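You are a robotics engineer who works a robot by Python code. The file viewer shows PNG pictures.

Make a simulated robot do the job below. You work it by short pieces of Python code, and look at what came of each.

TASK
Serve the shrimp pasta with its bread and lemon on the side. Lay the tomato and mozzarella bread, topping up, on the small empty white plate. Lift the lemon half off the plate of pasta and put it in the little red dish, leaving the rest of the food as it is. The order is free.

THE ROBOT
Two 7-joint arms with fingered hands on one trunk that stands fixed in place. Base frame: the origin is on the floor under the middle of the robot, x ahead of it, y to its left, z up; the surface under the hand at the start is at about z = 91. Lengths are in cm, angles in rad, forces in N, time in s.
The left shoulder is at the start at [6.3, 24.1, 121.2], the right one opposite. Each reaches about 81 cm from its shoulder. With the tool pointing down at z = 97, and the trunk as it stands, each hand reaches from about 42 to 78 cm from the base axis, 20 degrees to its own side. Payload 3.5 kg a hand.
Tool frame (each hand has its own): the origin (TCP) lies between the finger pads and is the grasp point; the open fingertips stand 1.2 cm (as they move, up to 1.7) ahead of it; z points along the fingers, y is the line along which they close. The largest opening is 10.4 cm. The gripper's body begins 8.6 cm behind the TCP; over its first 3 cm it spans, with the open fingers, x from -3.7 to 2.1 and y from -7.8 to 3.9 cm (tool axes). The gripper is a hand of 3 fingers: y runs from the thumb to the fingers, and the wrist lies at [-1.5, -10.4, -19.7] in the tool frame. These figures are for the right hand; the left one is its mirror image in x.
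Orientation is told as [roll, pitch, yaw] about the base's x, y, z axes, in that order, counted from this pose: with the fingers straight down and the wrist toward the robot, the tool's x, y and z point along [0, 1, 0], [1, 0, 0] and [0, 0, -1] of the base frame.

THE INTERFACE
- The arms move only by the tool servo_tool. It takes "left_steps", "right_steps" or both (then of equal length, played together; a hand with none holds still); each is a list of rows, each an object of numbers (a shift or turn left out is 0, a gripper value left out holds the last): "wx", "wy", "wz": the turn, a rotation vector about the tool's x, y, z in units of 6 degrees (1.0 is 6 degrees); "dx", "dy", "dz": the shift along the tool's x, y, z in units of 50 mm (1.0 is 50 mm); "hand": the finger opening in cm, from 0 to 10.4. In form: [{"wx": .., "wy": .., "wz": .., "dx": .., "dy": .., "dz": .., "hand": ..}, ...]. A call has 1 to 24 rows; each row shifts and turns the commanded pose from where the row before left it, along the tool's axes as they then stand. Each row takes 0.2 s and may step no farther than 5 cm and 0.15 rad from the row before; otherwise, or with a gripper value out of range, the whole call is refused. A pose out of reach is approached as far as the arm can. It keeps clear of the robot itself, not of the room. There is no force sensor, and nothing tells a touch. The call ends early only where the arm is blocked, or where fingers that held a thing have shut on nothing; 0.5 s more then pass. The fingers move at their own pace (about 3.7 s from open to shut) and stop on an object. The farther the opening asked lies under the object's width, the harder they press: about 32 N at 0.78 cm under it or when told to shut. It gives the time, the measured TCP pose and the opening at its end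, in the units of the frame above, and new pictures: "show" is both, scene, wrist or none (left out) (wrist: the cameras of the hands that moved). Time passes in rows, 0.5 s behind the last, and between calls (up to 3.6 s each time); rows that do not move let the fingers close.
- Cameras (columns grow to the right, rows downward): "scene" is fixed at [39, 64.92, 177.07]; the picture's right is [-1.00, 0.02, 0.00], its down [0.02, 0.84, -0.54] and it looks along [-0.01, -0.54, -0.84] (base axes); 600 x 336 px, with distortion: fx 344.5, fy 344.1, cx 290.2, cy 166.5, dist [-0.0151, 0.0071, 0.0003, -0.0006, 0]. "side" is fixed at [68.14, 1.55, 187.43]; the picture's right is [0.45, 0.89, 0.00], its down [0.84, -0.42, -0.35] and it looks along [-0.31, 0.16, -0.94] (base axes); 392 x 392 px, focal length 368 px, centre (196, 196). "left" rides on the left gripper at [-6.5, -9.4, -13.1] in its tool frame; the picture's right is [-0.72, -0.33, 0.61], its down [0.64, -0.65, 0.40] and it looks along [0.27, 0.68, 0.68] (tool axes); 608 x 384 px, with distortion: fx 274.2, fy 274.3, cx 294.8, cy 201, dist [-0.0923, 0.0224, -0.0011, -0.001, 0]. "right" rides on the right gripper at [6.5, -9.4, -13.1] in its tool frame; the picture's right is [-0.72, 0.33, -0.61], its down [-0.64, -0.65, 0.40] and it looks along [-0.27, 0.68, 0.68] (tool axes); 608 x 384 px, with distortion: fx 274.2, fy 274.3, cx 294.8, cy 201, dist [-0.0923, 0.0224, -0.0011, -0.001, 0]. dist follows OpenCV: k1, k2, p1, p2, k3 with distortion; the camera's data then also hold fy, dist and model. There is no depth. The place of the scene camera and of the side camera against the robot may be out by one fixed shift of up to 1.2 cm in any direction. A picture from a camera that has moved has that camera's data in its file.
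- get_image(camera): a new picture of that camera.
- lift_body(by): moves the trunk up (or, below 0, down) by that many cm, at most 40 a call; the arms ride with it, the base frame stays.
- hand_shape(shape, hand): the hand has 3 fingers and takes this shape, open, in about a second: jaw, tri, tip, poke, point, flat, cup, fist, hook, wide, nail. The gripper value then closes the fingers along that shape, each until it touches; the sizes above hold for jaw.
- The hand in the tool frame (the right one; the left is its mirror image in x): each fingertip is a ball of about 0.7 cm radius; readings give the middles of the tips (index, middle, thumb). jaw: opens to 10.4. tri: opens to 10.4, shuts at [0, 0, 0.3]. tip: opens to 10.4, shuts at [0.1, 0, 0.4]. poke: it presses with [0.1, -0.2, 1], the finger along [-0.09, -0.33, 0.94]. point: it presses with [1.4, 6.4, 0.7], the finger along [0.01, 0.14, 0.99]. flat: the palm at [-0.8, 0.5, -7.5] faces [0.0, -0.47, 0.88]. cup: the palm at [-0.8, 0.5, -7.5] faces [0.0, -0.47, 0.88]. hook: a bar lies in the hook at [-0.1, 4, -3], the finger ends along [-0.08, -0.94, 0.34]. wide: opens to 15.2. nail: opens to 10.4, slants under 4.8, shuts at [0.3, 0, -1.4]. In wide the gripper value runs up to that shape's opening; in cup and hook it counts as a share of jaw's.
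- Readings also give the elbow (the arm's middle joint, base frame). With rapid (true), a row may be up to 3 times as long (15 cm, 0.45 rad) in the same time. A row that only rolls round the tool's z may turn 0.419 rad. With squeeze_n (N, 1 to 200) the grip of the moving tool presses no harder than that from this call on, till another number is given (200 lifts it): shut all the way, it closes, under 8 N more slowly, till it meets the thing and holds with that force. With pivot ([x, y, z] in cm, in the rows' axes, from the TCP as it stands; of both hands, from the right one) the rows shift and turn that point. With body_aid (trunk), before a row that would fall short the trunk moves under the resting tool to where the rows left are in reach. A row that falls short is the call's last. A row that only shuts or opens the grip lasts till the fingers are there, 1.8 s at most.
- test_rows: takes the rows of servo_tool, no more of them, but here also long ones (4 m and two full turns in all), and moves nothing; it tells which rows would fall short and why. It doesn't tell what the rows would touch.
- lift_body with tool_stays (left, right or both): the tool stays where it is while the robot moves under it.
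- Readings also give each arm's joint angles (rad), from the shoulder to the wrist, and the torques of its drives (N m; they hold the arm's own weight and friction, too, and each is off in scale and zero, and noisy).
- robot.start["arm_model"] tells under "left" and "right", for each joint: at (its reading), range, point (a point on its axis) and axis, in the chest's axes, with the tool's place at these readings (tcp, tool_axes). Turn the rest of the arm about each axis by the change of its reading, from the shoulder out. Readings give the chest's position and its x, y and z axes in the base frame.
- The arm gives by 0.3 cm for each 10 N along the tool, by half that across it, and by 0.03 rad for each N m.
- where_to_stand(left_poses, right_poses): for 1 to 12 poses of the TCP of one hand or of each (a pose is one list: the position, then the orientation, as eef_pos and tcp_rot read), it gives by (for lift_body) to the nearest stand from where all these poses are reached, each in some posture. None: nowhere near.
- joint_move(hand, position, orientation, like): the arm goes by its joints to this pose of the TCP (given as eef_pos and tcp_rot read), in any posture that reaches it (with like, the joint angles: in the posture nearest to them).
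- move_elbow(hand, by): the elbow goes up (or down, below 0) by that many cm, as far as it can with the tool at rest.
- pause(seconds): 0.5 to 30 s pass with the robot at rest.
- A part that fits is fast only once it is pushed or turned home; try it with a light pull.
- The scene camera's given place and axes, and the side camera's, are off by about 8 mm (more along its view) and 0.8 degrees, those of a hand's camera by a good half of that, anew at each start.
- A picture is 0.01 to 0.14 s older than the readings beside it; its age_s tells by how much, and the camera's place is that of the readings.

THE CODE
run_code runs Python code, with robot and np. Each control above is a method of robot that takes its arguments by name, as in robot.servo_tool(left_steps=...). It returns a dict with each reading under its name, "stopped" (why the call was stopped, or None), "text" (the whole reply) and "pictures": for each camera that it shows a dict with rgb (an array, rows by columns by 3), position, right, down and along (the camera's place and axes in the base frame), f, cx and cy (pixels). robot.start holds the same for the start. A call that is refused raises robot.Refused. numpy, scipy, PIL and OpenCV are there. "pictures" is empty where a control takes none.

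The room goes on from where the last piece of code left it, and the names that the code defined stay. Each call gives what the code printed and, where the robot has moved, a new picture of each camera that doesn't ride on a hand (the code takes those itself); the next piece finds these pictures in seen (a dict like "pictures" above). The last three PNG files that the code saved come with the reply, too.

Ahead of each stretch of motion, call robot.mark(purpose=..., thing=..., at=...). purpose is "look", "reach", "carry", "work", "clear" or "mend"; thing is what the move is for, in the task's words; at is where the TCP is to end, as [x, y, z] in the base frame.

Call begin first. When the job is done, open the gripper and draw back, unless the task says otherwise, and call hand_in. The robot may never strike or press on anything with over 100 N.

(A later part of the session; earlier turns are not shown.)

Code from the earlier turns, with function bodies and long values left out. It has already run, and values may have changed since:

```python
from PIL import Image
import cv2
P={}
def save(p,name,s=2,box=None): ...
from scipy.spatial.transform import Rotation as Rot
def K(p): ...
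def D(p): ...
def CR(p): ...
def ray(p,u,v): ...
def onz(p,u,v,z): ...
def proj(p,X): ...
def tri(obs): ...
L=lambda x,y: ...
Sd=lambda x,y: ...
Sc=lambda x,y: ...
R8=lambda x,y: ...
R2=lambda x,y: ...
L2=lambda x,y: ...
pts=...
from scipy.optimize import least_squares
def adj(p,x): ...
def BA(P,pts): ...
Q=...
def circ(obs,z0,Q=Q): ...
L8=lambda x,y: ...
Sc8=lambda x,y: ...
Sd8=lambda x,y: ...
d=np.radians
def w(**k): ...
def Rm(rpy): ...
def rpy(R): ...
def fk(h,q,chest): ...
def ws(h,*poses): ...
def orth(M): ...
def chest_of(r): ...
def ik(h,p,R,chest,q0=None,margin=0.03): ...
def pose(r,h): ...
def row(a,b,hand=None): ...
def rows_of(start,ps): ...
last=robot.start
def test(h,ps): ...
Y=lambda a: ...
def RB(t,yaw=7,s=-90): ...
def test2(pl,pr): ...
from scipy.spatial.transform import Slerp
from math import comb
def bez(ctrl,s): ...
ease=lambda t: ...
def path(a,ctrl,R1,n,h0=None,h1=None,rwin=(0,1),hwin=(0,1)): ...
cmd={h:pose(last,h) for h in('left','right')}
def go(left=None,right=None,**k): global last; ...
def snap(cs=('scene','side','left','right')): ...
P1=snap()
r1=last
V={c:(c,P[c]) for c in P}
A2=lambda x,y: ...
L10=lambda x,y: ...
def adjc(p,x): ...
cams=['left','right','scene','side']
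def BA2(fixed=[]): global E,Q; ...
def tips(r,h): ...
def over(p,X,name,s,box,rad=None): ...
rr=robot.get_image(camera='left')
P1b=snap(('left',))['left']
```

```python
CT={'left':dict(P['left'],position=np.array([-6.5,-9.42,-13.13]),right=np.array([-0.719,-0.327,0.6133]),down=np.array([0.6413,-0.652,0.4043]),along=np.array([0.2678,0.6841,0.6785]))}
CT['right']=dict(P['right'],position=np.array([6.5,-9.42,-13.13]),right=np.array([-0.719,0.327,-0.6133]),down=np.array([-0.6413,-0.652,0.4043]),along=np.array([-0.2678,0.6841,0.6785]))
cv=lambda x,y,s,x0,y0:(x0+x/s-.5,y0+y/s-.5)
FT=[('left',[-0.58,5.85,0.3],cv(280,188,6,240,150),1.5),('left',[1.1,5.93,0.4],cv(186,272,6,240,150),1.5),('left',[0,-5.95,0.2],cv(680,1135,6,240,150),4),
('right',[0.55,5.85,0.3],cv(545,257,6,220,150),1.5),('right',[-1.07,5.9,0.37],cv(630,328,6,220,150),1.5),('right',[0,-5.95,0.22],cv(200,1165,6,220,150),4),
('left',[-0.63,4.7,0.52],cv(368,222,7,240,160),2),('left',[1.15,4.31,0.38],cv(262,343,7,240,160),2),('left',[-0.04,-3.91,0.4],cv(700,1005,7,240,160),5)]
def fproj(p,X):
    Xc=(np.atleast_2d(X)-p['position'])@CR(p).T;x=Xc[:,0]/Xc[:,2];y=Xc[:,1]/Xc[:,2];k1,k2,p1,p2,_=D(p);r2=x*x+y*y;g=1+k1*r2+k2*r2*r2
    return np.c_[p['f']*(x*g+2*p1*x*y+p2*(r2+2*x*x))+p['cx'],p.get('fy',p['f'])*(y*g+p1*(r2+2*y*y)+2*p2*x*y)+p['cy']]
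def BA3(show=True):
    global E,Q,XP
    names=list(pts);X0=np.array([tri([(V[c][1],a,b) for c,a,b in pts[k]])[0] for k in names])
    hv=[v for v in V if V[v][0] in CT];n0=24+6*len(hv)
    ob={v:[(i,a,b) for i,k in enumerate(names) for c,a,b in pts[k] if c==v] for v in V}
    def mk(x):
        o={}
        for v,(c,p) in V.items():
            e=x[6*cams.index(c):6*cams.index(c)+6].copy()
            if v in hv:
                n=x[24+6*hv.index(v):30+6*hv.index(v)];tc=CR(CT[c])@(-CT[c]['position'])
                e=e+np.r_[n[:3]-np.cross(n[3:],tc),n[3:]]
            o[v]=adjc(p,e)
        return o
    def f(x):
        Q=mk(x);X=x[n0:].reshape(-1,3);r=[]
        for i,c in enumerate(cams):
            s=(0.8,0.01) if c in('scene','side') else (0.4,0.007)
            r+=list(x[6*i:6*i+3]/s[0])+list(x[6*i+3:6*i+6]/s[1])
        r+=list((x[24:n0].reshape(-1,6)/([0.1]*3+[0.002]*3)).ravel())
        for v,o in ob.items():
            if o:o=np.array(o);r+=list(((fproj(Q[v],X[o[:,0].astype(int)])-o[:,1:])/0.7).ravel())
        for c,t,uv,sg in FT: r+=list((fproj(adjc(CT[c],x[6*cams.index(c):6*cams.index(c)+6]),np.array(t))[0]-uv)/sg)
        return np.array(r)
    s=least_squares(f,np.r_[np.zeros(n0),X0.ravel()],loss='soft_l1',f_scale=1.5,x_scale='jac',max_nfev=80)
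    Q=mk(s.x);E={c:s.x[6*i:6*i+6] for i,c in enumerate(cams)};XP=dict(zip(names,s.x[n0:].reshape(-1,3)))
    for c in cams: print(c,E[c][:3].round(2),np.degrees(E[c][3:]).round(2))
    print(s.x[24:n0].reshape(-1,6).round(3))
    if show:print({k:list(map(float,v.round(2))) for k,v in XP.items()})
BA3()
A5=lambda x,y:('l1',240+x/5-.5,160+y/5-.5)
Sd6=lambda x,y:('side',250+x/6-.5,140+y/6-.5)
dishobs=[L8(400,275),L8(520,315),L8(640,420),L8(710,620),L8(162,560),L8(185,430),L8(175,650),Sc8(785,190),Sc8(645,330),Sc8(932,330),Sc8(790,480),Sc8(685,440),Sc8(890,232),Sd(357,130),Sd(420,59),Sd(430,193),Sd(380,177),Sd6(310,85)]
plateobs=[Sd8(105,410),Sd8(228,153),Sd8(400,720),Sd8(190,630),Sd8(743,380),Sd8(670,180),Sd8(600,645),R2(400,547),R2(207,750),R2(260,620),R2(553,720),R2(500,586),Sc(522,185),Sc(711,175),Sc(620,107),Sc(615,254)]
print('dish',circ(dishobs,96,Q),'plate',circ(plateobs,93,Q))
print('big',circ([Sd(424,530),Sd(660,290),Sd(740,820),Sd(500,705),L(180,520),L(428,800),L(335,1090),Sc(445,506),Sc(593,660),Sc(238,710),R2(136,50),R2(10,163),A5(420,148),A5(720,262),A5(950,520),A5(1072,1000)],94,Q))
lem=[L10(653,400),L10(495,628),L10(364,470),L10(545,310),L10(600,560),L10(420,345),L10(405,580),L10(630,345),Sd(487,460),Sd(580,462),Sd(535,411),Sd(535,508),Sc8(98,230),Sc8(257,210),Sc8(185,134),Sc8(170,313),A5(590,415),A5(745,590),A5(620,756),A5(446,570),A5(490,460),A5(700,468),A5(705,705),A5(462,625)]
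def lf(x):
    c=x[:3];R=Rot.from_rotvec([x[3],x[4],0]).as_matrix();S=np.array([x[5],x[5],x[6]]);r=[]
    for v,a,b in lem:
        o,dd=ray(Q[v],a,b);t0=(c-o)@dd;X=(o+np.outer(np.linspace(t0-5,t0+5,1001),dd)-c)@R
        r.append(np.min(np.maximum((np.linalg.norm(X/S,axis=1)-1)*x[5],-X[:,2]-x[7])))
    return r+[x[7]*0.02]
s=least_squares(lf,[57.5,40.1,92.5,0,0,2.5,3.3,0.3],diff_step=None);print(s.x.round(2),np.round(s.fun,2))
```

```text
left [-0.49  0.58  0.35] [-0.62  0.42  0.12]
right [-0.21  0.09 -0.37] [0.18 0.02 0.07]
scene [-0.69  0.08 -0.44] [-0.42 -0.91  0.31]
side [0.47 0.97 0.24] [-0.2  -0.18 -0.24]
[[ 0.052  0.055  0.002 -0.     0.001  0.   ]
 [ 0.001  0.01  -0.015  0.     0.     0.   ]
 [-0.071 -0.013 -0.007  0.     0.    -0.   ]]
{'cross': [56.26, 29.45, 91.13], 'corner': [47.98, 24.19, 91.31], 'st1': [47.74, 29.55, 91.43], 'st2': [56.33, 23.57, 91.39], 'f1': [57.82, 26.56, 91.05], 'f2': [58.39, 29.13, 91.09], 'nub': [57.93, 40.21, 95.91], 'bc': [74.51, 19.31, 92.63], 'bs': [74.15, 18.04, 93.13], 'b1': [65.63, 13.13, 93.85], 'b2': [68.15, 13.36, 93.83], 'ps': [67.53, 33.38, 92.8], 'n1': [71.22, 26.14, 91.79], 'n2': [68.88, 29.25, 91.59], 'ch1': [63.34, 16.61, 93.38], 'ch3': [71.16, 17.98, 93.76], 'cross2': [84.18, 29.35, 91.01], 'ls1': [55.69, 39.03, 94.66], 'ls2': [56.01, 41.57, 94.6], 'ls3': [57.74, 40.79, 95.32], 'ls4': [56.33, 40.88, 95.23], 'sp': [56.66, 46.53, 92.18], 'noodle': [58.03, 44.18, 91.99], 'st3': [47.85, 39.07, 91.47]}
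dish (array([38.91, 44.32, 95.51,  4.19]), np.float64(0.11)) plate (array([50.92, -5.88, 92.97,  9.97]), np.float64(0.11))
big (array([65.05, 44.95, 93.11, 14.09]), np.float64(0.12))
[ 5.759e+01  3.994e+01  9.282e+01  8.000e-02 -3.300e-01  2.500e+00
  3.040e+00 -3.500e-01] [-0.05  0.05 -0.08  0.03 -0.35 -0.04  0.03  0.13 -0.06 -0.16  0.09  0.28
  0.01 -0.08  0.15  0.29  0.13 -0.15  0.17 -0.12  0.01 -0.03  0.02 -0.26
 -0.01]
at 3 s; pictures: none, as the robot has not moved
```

```python
from scipy import ndimage as ni
def ymask(p,c,rad):
    im=cv2.resize(np.asarray(p['rgb']).astype('uint8'),None,fx=4,fy=4,interpolation=cv2.INTER_CUBIC).astype(float)
    sat=((im[...,0]+im[...,1])/2-im[...,2])/((im[...,0]+im[...,1])/2+1)
    m=(sat>0.5)&(im[...,1]>0.72*im[...,0]);u,v=proj(p,c)[0];rp=rad*p['f']/((c-p['position'])@p['along'])*4
    yy,xx=np.mgrid[:m.shape[0],:m.shape[1]];m&=np.hypot(xx-4*u,yy-4*v)<rp
    k=int(rp*0.35)|1;m=cv2.morphologyEx(ni.binary_fill_holes(m).astype('uint8'),cv2.MORPH_OPEN,cv2.getStructuringElement(cv2.MORPH_ELLIPSE,(k,k)))
    cs=cv2.findContours(m,0,1)[0];h=cv2.convexHull(max(cs,key=cv2.contourArea));o=np.zeros_like(m);cv2.fillConvexPoly(o,h,1)
    vis=im.astype('uint8').copy();cv2.polylines(vis,[h],True,(255,0,0),1)
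    return o,cv2.resize(vis[int(4*v-rp):int(4*v+rp),int(4*u-rp):int(4*u+rp)],(300,300))
c=np.array([57.6,39.9,93.5]);g=np.mgrid[54:61.5:.1,36:44:.1,91.5:97:.25];G=g.reshape(3,-1).T;ok=np.ones(len(G),bool);vs=[]
for v in('left','l1','scene','side'):
    m,vis=ymask(Q[v],c,3.6);vs.append(vis);uv=((fproj(Q[v],G)+.5)*4).astype(int);ok&=m[uv[:,1],uv[:,0]]>0
Image.fromarray(np.hstack(vs)).save('l.png')
Rg=Y(-57)
for z in np.arange(91.5,97,.25):
    X=G[ok&(abs(G[:,2]-z)<.01)]
    if len(X):T=X@Rg;print(z,X.mean(0).round(2),np.ptp(T,axis=0).round(1))
```

```text
91.5 [57.87 40.22 91.5 ] [3.5 3.9 0. ]
91.75 [57.8  40.17 91.75] [3.6 4.1 0. ]
92.0 [57.73 40.13 92.  ] [3.7 4.2 0. ]
92.25 [57.66 40.07 92.25] [3.9 4.5 0. ]
92.5 [57.6 40.  92.5] [3.9 4.7 0. ]
92.75 [57.52 39.94 92.75] [4.1 4.8 0. ]
93.0 [57.42 39.87 93.  ] [4.2 4.8 0. ]
93.25 [57.36 39.81 93.25] [4.3 4.7 0. ]
93.5 [57.33 39.77 93.5 ] [4.3 4.5 0. ]
93.75 [57.31 39.75 93.75] [4.1 4.3 0. ]
94.0 [57.29 39.73 94.  ] [4.1 4.1 0. ]
94.25 [57.26 39.73 94.25] [4.  3.9 0. ]
94.5 [57.23 39.71 94.5 ] [3.9 3.7 0. ]
94.75 [57.19 39.71 94.75] [3.7 3.4 0. ]
95.0 [57.13 39.69 95.  ] [3.6 3.2 0. ]
95.25 [57.07 39.68 95.25] [3.4 2.9 0. ]
95.5 [57.01 39.65 95.5 ] [3.2 2.7 0. ]
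95.75 [56.94 39.63 95.75] [3.  2.4 0. ]
96.0 [56.87 39.62 96.  ] [2.7 2.2 0. ]
96.25 [56.8  39.6  96.25] [2.5 1.9 0. ]
96.5 [56.75 39.56 96.5 ] [2.3 1.7 0. ]
96.75 [56.68 39.54 96.75] [2.  1.4 0. ]
at 3 s; pictures: l.png
```

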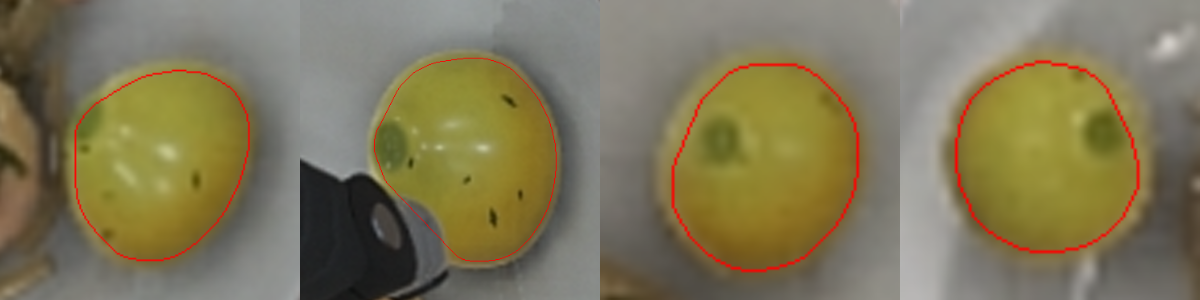

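```python
print('floor',circ([Sc8(790,240),Sc8(667,350),Sc8(912,350),Sc8(710,272),Sc8(872,275),Sd6(200,55),Sd6(280,110),Sd6(140,80),Sd6(255,72),L8(470,312)],92,Q))
robot.mark(purpose='reach',thing='lemon half',at=[57.42,40.03,94.5])
ps=path(cmd['left'],[[57.42,40.03,98],[57.42,40.03,94.5]],Y(-57),7)
ps+=[(ps[-1][0],ps[-1][1],None)]+[(ps[-1][0],ps[-1][1],0)]*2
go(left=ps,squeeze_n=6)
P2=snap();r2=last
save(P2['left'],'l.png',5,(220,140,440,340));save(P2['side'],'r.png',6,(250,140,392,300))
```

```text
floor (array([38.89, 44.4 , 91.84,  3.77]), np.float64(0.1))
left cmd [57.42 40.03 94.5 ] [ 0.     0.    -0.995]
   eef_pos [57.41, 40.17, 94.61]
   tcp_rot [-0.006, 0.0, -0.99]
   width 3.26
   fingertips [[-0.57, 1.82, 0.48], [1.1, 1.64, 0.44], [0.07, -3.77, 0.27]]
   joint angles [1.065, 0.78, -0.471, 0.99, 1.428, -1.485, -1.068]
   joint torques [13.37, 5.83, 2.97, 2.9, 0.44, 0.26, 0.07]
   elbow [25.86, 44.25, 110.03]
stopped None chest [4.29, 0.08, 121.37] t 8.0
at 8 s; pictures: scene, side, l.png, r.png
```

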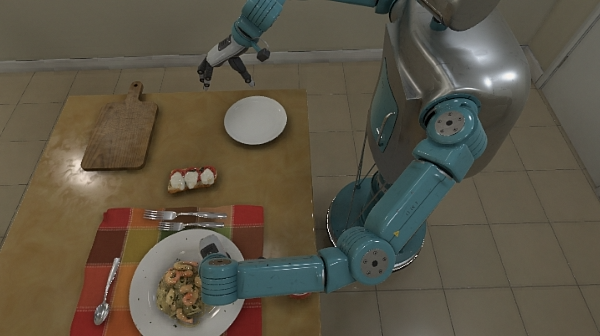

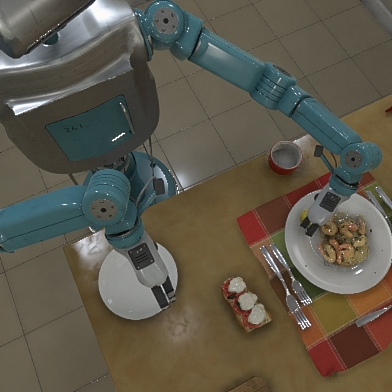

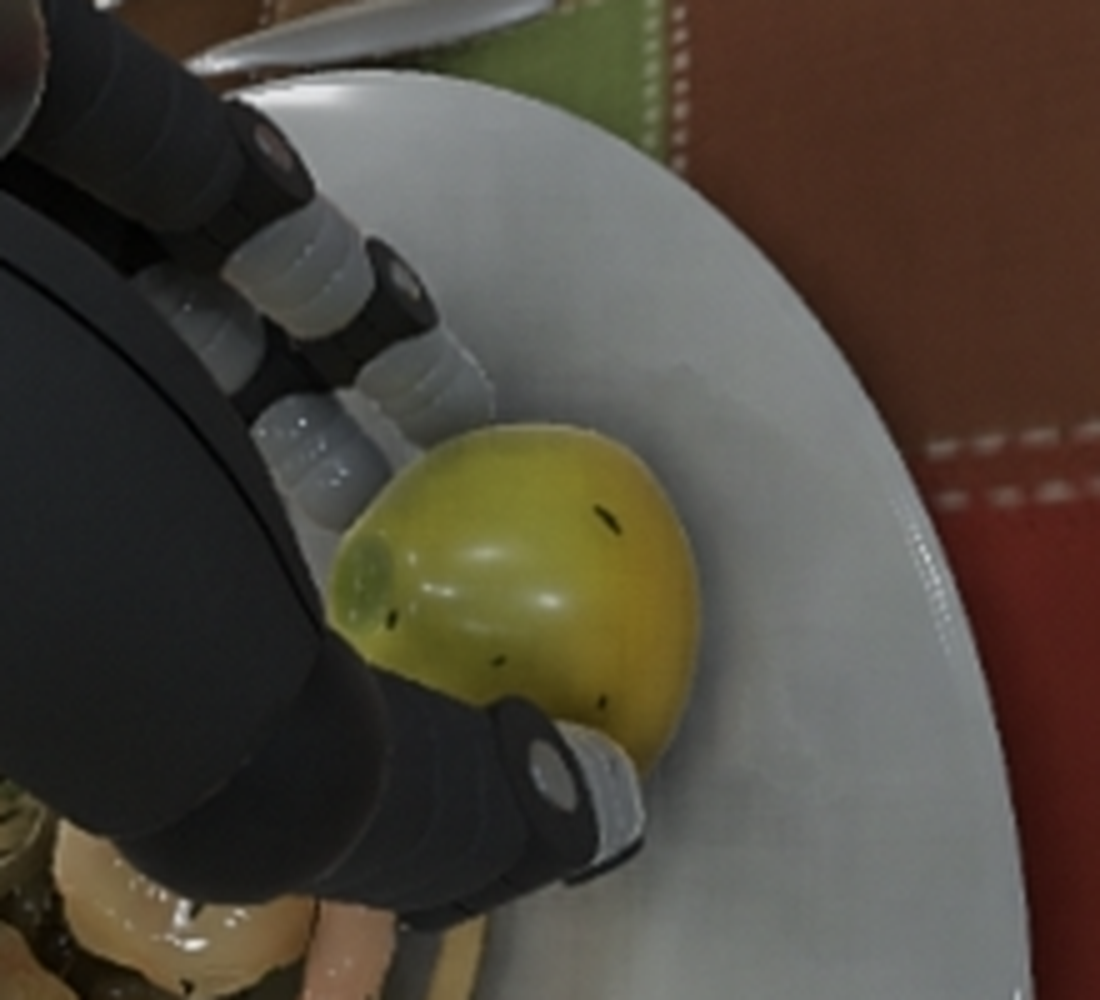

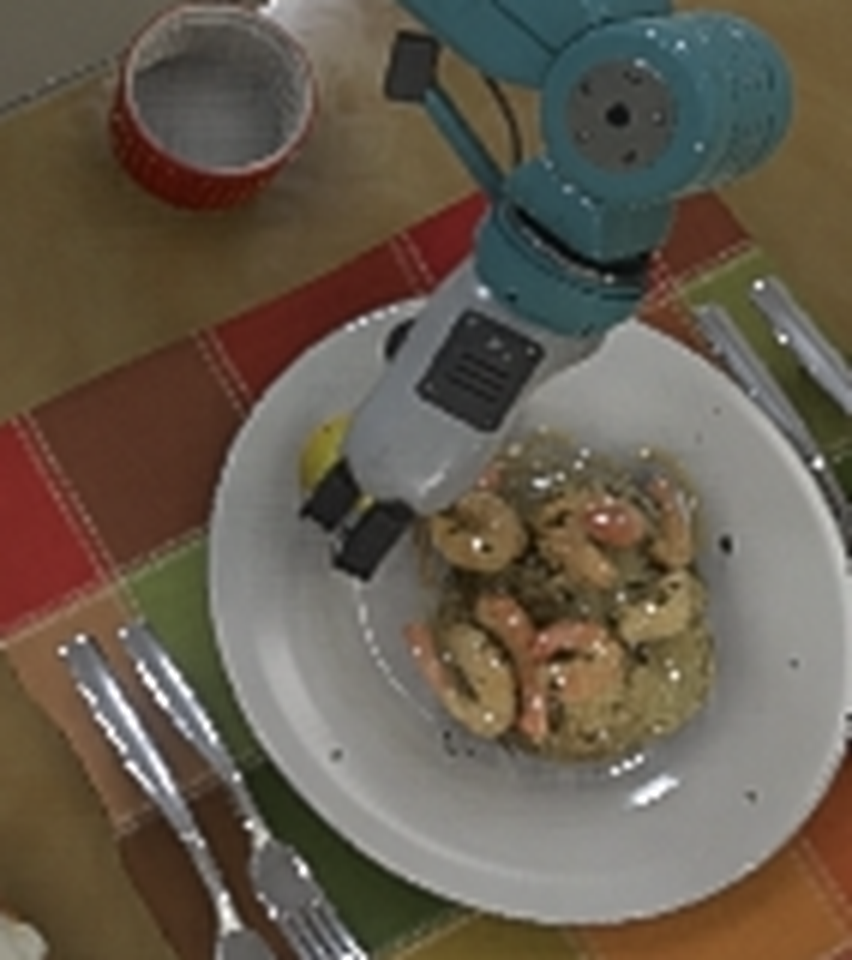

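```python
robot.mark(purpose='carry',thing='lemon half',at=[39.3,43.7,95.5])
ps=path(cmd['left'],[[57.42,40.03,97.5],[57.0,40.1,99.5]],Y(-57),7)
go(left=ps)
P3=snap();r3=last
save(P3['left'],'l.png',5,(220,140,440,340));save(P3['side'],'r.png',6,(250,140,392,300))
```

```text
left cmd [57.  40.1 99.5] [ 0.     0.    -0.995]
   eef_pos [56.94, 40.2, 99.71]
   tcp_rot [-0.006, 0.0, -0.989]
   width 3.25
   fingertips [[-0.5, 1.62, 0.47], [1.1, 1.64, 0.44], [0.07, -3.77, 0.27]]
   joint angles [1.134, 0.808, -0.461, 1.049, 1.433, -1.574, -0.99]
   joint torques [14.66, 5.57, 3.95, 3.03, 0.71, 0.41, 0.07]
   elbow [26.13, 44.92, 112.24]
stopped None chest [4.3, 0.09, 121.37] t 9.6
at 10 s; pictures: scene, side, l.png, r.png
```

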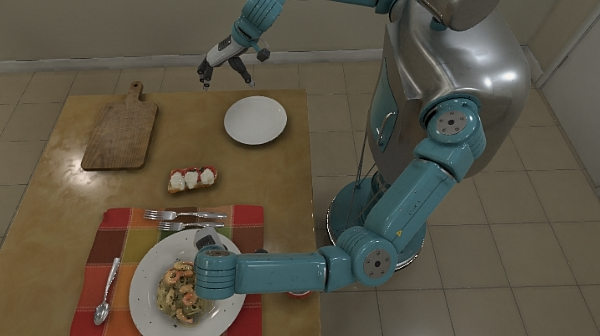

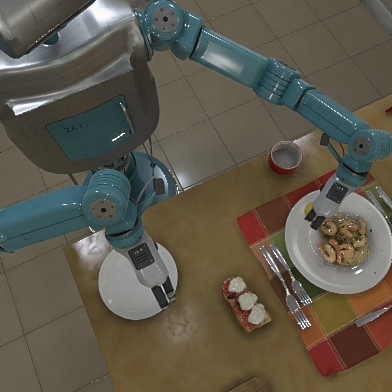

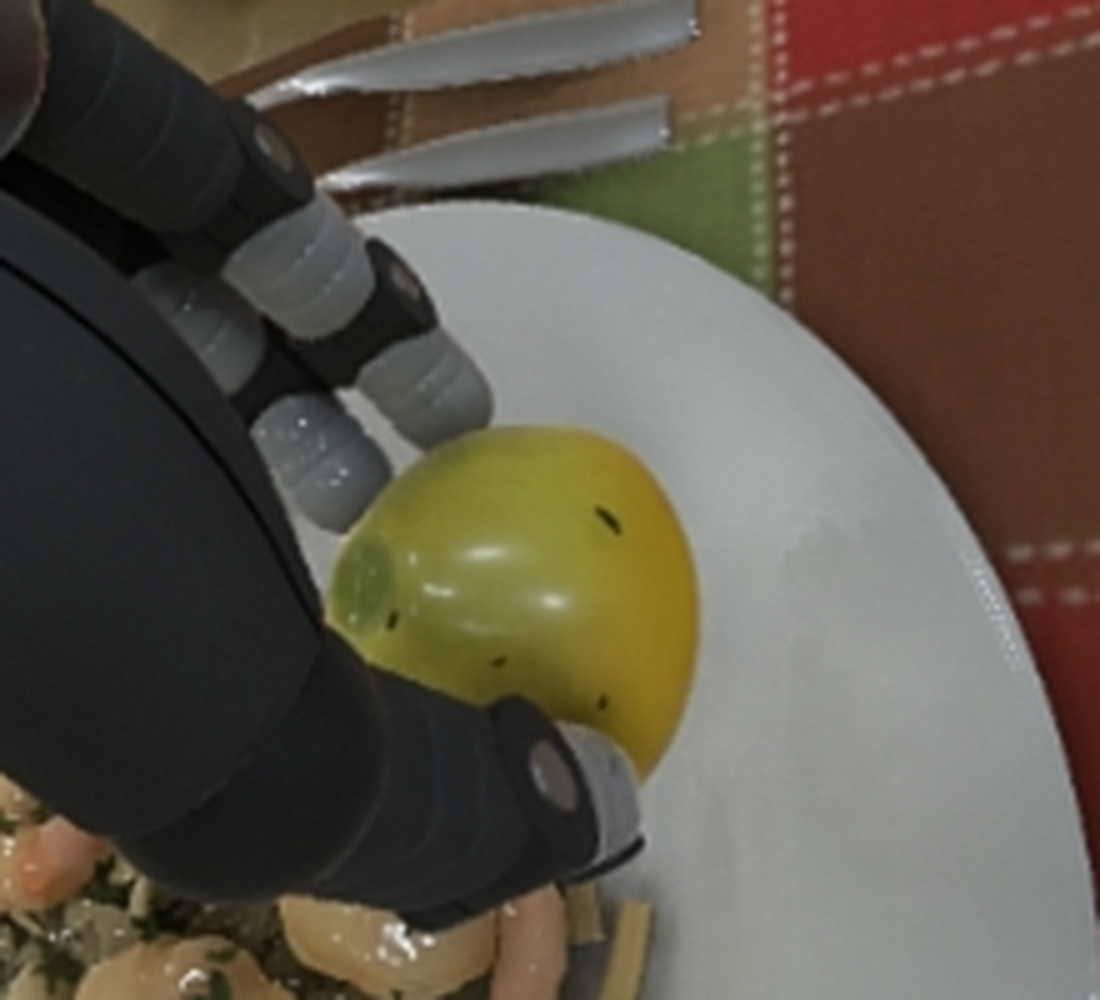

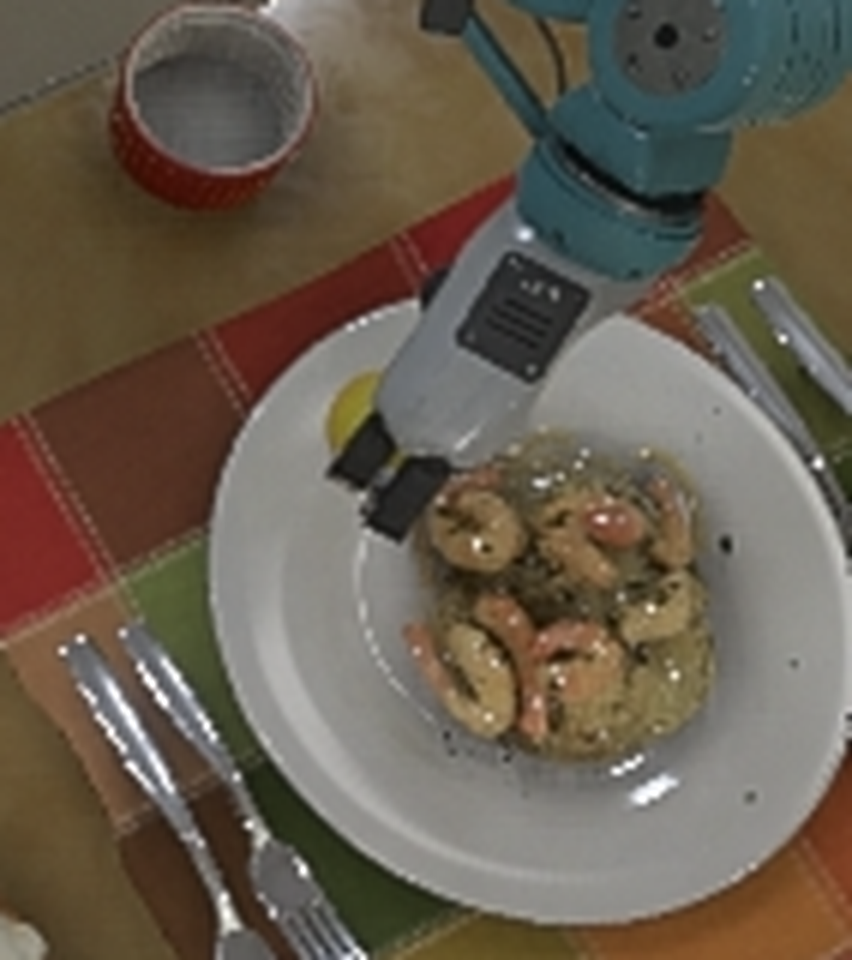

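```python
CL=adjc(CT['left'],E['left'])
def onx(p,uv,x):
    o,dd=ray(p,*uv);return (o+dd*(x-o[0])/dd[0]).round(2)
for n,uv,xs in(('DIP',(402,278),(-1.2,-1.5,-1.8)),('PIP',(275,150),(-1.4,-1.8,-2.2)),('IP',(555,772),(-0.7,-1,-1.3)),('idx',(447,400),(-0.55,)),('mid',(345,487),(1.1,)),('nail',(610,868),(0,-0.5))):
    print(n,[onx(CL,cv(*uv,5,220,140),x) for x in xs])
# the right hand's open finger joints, from two cameras (mirror image of the left)
a,R=pose(r1,'right');S8=lambda x,y:cv(x,y,8,180,20)
for n,u1,u2 in(('PIP',(668,125),(224,468)),('DIP',(568,182),(213,522)),('IP',(272,995),(543,485))):
    X,e=tri([(Q['right'],*cv(*u1,6,220,150)),(Q['scene'],*S8(*u2))]);print(n,(R.T@(X-a)).round(2),e)
# lemon pose in the hand
obj=np.array([XP[k] for k in('nub','ls1','ls3','ls4')]);uv=np.array([cv(*p,5,220,140) for p in((365,585),(608,520),(392,619),(499,661))])
c0=np.array([57.45,39.9,92.3]);a2,R2_=pose(r2,'left')
def f(x): return np.r_[(fproj(CL,((obj-c0)@Rot.from_rotvec(x[3:]).as_matrix().T+c0+x[:3]-a2)@R2_)-uv).ravel()/0.7,x[2]/0.15,x[3:]/0.1]
s=least_squares(f,np.zeros(6));print(s.x.round(2),s.fun.round(1),'base in tool',((c0+s.x[:3]-a2)@R2_).round(2))
```

```text
DIP [array([-1.2 ,  3.24, -0.18]), array([-1.5 ,  2.39, -1.03]), array([-1.8 ,  1.55, -1.89])]
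PIP [array([-1.4 ,  3.93, -2.69]), array([-1.8 ,  2.69, -3.65]), array([-2.2 ,  1.44, -4.61])]
IP [array([-0.7 , -4.29, -1.53]), array([-1.  , -4.59, -2.22]), array([-1.3, -4.9, -2.9])]
idx [array([-0.55,  2.02,  0.93])]
mid [array([1.1 , 1.53, 0.35])]
nail [array([ 0.  , -4.67,  0.29]), array([-0.5 , -5.09, -0.87])]
PIP [ 1.56  4.43 -3.51] [0.17, 0.17]
DIP [ 1.4   5.33 -1.2 ] [0.08, 0.08]
IP [ 1.39 -5.37 -2.41] [0.11, 0.11]
[-0.19  0.27 -0.1  -0.22 -0.13 -0.26] [-0.4 -3.3 -0.9 -0.7  0.7  2.5  0.6  1.4 -0.7 -2.2 -1.3 -2.6] base in tool [-0.11 -0.08  2.41]
at 10 s; pictures: none, as the robot has not moved
```

```python
robot.mark(purpose='carry',thing='lemon half',at=[39.2,43.5,95.6])
ps=path(cmd['left'],[[52,41,102],[39.2,43.45,103],[39.2,43.45,99.0]],Y(-57),13)
print(robot.test_rows(left_steps=rows_of(cmd['left'],ps))['text'])
go(left=ps)
P4=snap();r4=last
save(P4['left'],'l.png',4,(200,130,470,384));save(P4['side'],'r.png',7,(230,90,350,210));save(P4['scene'],'s.png',6,(230,210,380,336))
```

```text
every row is in reach
left fingertips at the last pose, as now bent (base frame): [[39.7, 41.9, 98.6], [41.1, 42.8, 98.7], [37.3, 46.8, 98.8]]
left cmd [39.2  43.45 99.  ] [ 0.     0.    -0.995]
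   eef_pos [39.23, 43.6, 98.98]
   tcp_rot [0.001, -0.003, -0.998]
   width 3.25
   fingertips [[-0.5, 1.62, 0.47], [1.1, 1.64, 0.44], [0.07, -3.77, 0.27]]
   joint angles [-0.058, 1.267, 0.374, 1.787, 1.81, -1.393, -0.88]
   joint torques [6.31, 12.06, 5.15, 1.3, 0.59, 0.48, 0.01]
   elbow [7.44, 53.08, 112.9]
stopped None chest [4.28, 0.09, 121.4] t 12.5
at 13 s; pictures: scene, side, l.png, r.png, s.png
```

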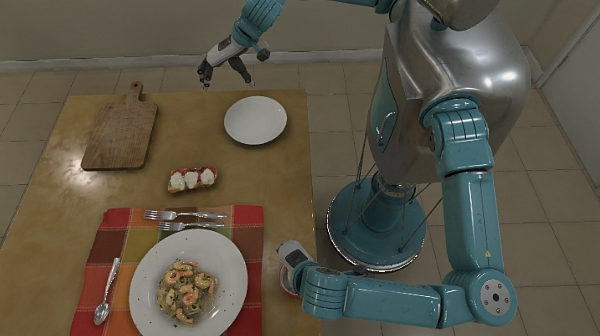

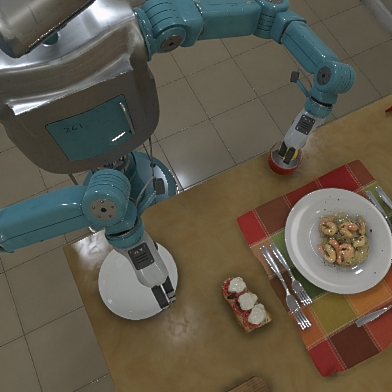

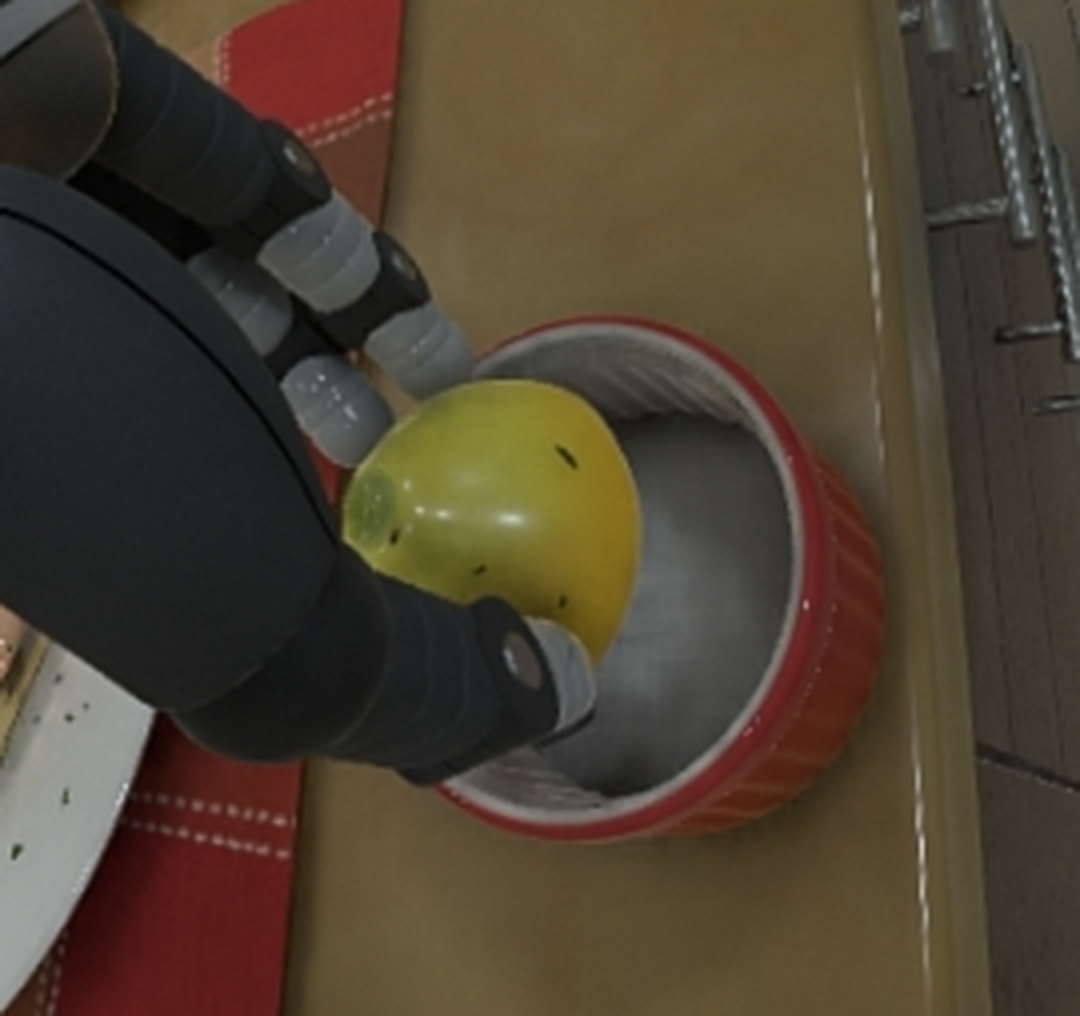

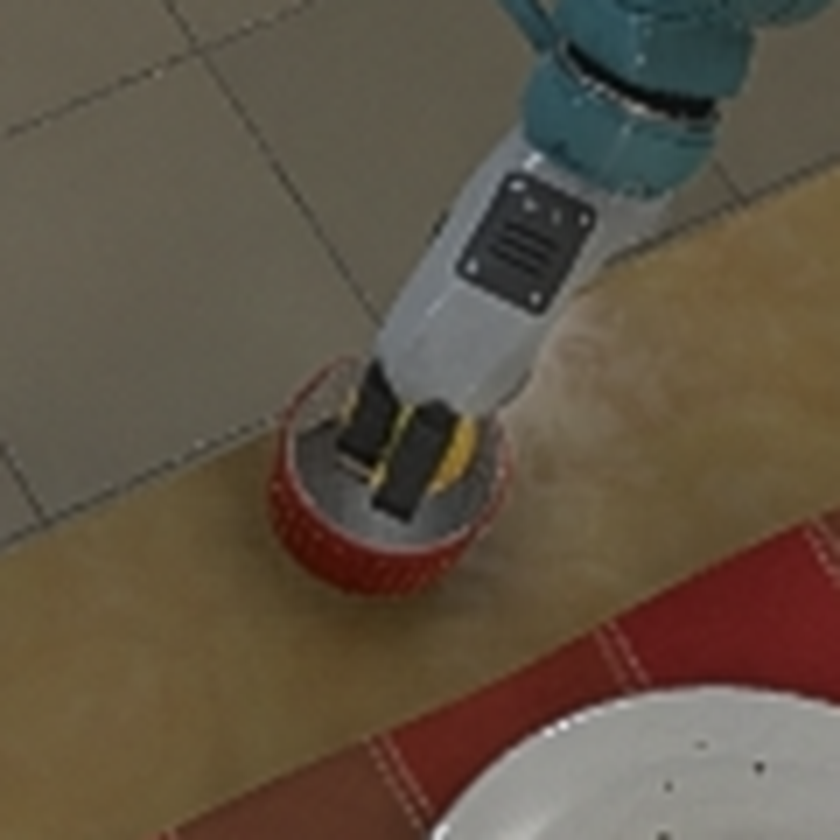

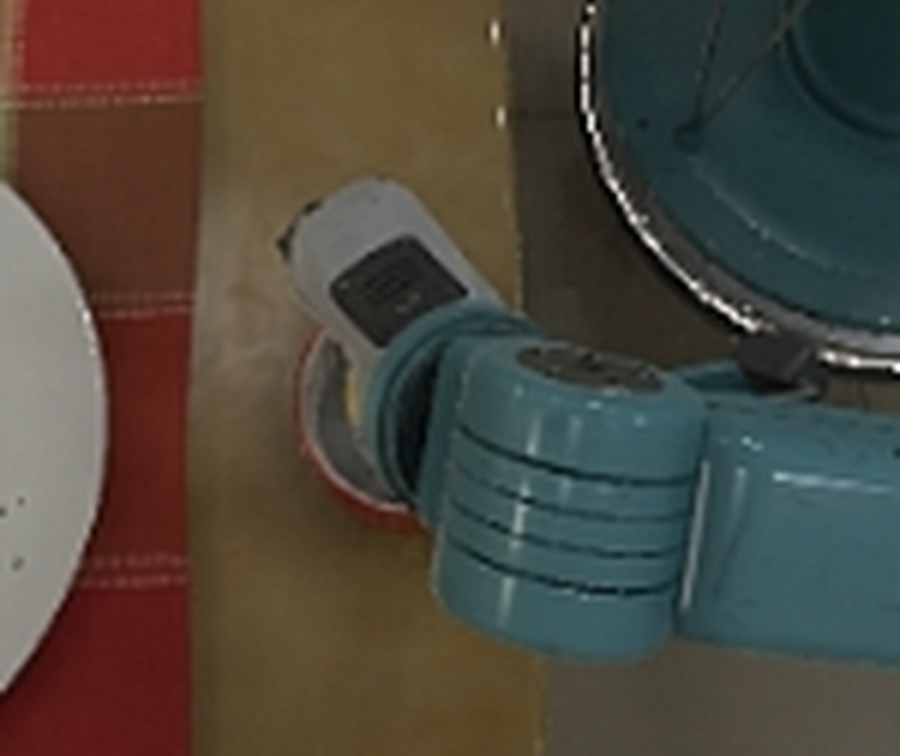

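```python
V['l4']=('left',P4['left']);B4=lambda x,y:('l4',)+cv(x,y,4,200,130)
pts['st1'].append(B4(394,105));pts['st4']=[B4(293,838),Sd(583,245),Sc8(492,560)]
BA3()
rim4=[B4(490,362),B4(600,327),B4(700,357),B4(770,430),B4(799,540),B4(780,665),B4(700,770),B4(580,816),B4(480,800),B4(450,783)]
print(circ(rim4+dishobs,95.5,Q))
c,_=circ(rim4+dishobs,95.5,Q);a4,R4=pose(r4,'left');print('in tool',(c[:3]-a4)@R4)
print('floor',circ([B4(640,415),B4(700,418),B4(750,432),B4(560,772),B4(605,796),Sc8(790,240),Sc8(667,350),Sc8(912,350),Sc8(710,272),Sc8(872,275),Sd6(200,55),Sd6(280,110),Sd6(140,80),Sd6(255,72),L8(470,312)],92,Q))
over(Q['side']|{'rgb':P4['side']['rgb']},tips(r4,'left'),'s.png',10,(255,120,325,190),0.7)
```

```text
left [-0.47  0.56  0.29] [-0.68  0.37  0.12]
right [-0.2   0.1  -0.38] [0.21 0.   0.04]
scene [-0.67  0.1  -0.42] [-0.41 -0.91  0.29]
side [0.5  0.96 0.24] [-0.22 -0.22 -0.33]
[[ 0.068  0.056 -0.004 -0.     0.001  0.   ]
 [ 0.001  0.014 -0.015  0.     0.     0.   ]
 [-0.047 -0.016  0.009  0.     0.     0.   ]
 [-0.034  0.014 -0.018 -0.    -0.    -0.   ]]
{'cross': [56.23, 29.45, 91.1], 'corner': [47.95, 24.17, 91.28], 'st1': [47.7, 29.53, 91.37], 'st2': [56.31, 23.57, 91.37], 'f1': [57.8, 26.55, 91.03], 'f2': [58.37, 29.13, 91.07], 'nub': [57.9, 40.22, 95.9], 'bc': [74.5, 19.32, 92.62], 'bs': [74.14, 18.06, 93.12], 'b1': [65.62, 13.13, 93.85], 'b2': [68.14, 13.36, 93.82], 'ps': [67.51, 33.39, 92.79], 'n1': [71.2, 26.14, 91.79], 'n2': [68.86, 29.26, 91.59], 'ch1': [63.33, 16.61, 93.37], 'ch3': [71.14, 17.99, 93.76], 'cross2': [84.15, 29.37, 91.01], 'ls1': [55.66, 39.04, 94.64], 'ls2': [55.98, 41.58, 94.59], 'ls3': [57.7, 40.8, 95.31], 'ls4': [56.29, 40.89, 95.22], 'sp': [56.61, 46.55, 92.18], 'noodle': [58.0, 44.2, 91.97], 'st3': [47.81, 39.07, 91.44], 'st4':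 [47.73, 49.68, 91.49]}
(array([38.9 , 44.31, 95.51,  4.19]), np.float64(0.09))
in tool [ 0.10401278 -0.78593724  3.46776354]
floor (array([38.86, 44.38, 91.86,  3.77]), np.float64(0.08))
at 13 s; pictures: s.png
```

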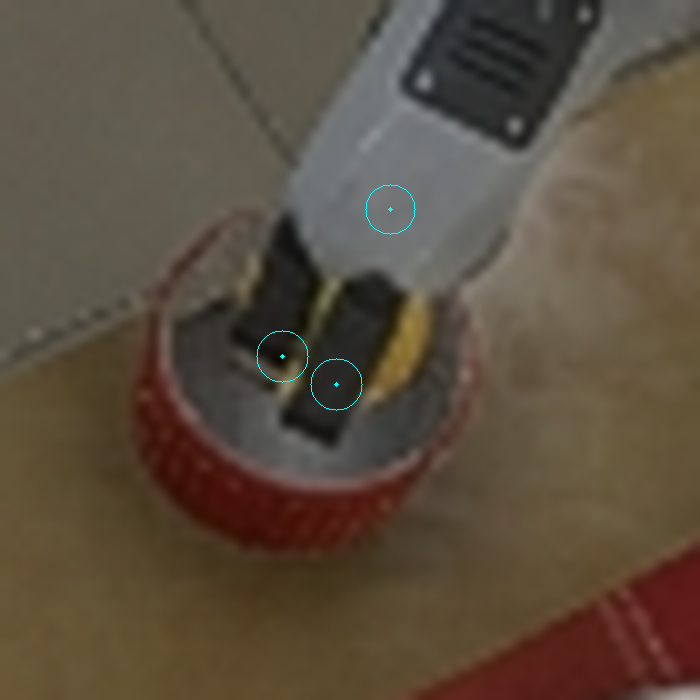

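```python
robot.mark(purpose='carry',thing='lemon half',at=[39.2,43.5,95.6])
ps=path(cmd['left'],[[39.2,43.47,95.6]],Y(-57),6)
p=ps[-1][0];ty=Y(-57)[:,1]
ps+=[(p-ty*0.15,Y(-57),4.5),(p-ty*0.4,Y(-57),4.5),(p-ty*0.55,Y(-57),4.5)]
go(left=ps)
P5=snap();r5=last
save(P5['left'],'l.png',4,(200,130,470,384));save(P5['side'],'r.png',7,(230,90,350,210))
```

```text
left cmd [38.9  43.93 95.6 ] [ 0.     0.    -0.995]
   eef_pos [39.01, 44.09, 95.84]
   tcp_rot [0.004, -0.005, -0.995]
   width 4.47
   fingertips [[-0.62, 3.06, 0.38], [1.11, 3.03, 0.35], [-0.02, -2.74, 0.38]]
   joint angles [-0.093, 1.211, 0.356, 1.763, 1.765, -1.361, -0.942]
   joint torques [4.9, 10.52, 4.14, 2.11, 0.6, 0.31, 0.13]
   elbow [7.19, 52.6, 111.38]
stopped None chest [4.26, 0.1, 121.4] t 14.8
at 15 s; pictures: scene, side, l.png, r.png
```

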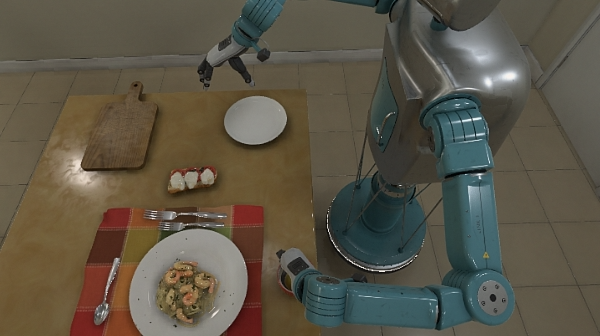

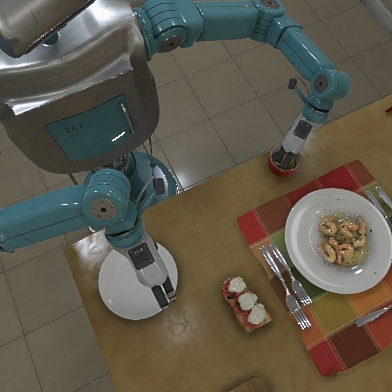

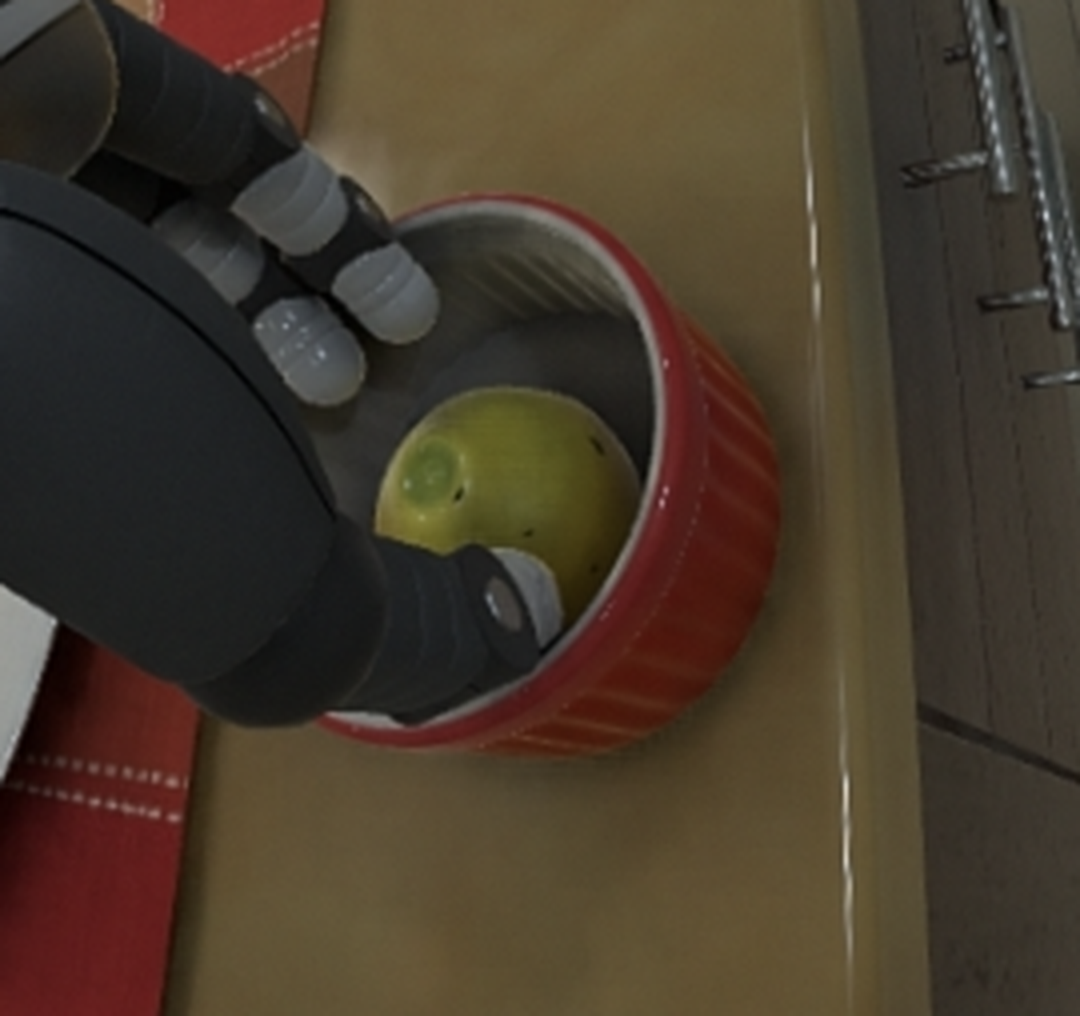

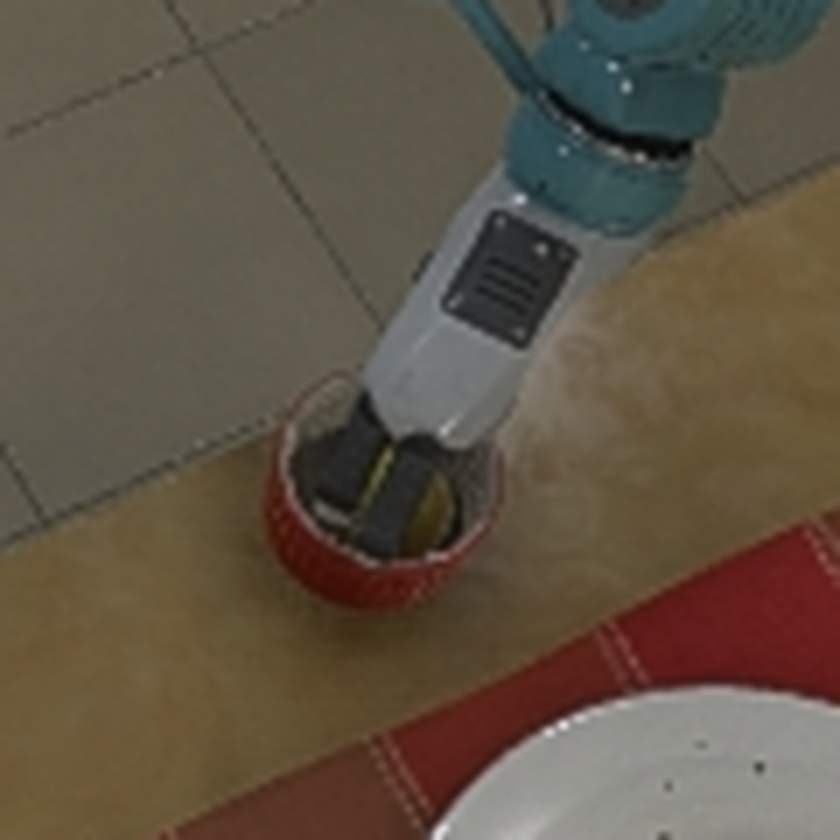

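```python
ang=d(7);ex=np.array([np.cos(ang),np.sin(ang),0]);ey=np.array([-np.sin(ang),np.cos(ang),0]);cb=np.array([68,15,92.2])
for o in [R8(515,95),R8(820,355),R8(640,565),R8(520,730),R8(330,790),R8(190,735),R8(120,620),R8(265,350),L(480,250),L(630,322),L(730,370),L(830,355),L(900,270),Sd(110,790),Sd(150,735),Sd(205,738),Sd(245,795),Sd(360,945),Sd(235,1012),Sd(165,900),Sd(195,970),Sd(125,845)]:
    X=onz(Q[o[0]],o[1],o[2],92.2);print(o[0],X.round(2),round((X-cb)@ex,2),round((X-cb)@ey,2))
up=[(np.array([38.95,43.85,z]),Y(-57),None) for z in(96.2,97.5,99.5)]
a=(up[-1][0],up[-1][1])
psl=path(a,[[40,43,108],[66.5,15.5,107],[67.5,15,98]],RB(17),17,4.5,9.4,hwin=(0.1,0.85))
psr=path(cmd['right'],[[48,-30,113.4]],Y(20),17)
print(robot.test_rows(left_steps=rows_of(cmd['left'],up+psl),right_steps=rows_of(cmd['right'],[cmd['right']]*3+psr))['text'])
print(max(np.linalg.norm(x[0]-y[0]) for x,y in zip(psl,psl[1:])))
print(fproj(CT['right'],(np.array([51,-6,92])-psr[-1][0])@psr[-1][1]))
save(P2['left'],'l.png',7,(220,0,360,120));save(P1['left'],'r.png',9,(245,55,350,150))
```

```text
right [74.86 19.41 92.2 ] 7.34 3.54
right [74.91 12.23 92.2 ] 6.52 -3.6
right [68.6 11.6 92.2] 0.18 -3.45
right [64.65 10.98 92.2 ] -3.81 -3.58
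right [61.82 12.29 92.2 ] -6.46 -1.94
right [61.15 14.24 92.2 ] -6.89 0.08
right [61.91 16.17 92.2 ] -5.9 1.91
right [67.18 18.17 92.2 ] -0.43 3.25
left [74.89 19.28 92.2 ] 7.36 3.41
left [67.32 18.28 92.2 ] -0.28 3.34
left [63.08 17.7  92.2 ] -4.56 3.28
left [61.05 15.65 92.2 ] -6.82 1.49
left [61.76 12.44 92.2 ] -6.5 -1.78
side [62.47 11.91 92.2 ] -5.87 -2.39
side [60.96 15.   92.2 ] -6.99 0.86
side [62.33 17.43 92.2 ] -5.33 3.1
side [65.7  17.86 92.2 ] -1.93 3.12
side [74.44 19.39 92.2 ] 6.93 3.57
side [74.41 12.42 92.2 ] 6.05 -3.34
side [68.35 11.86 92.2 ] -0.03 -3.15
side [71.87 11.62 92.2 ] 3.43 -3.83
side [65.16 11.33 92.2 ] -3.27 -3.3
every row is in reach
left fingertips at the last pose, as now bent (base frame): [[67.5, 12.1, 97.6], [69.1, 12.3, 98.2], [67.4, 17.8, 97.9]]
right fingertips at the last pose, as now bent (base frame): [[53.1, -27.4, 113.1], [53.8, -28.9, 113.0], [42.3, -31.9, 113.2]]
5.439686557440648
[[ 96.92852458 130.37785044]]
at 15 s; pictures: scene, side, l.png, r.png
```

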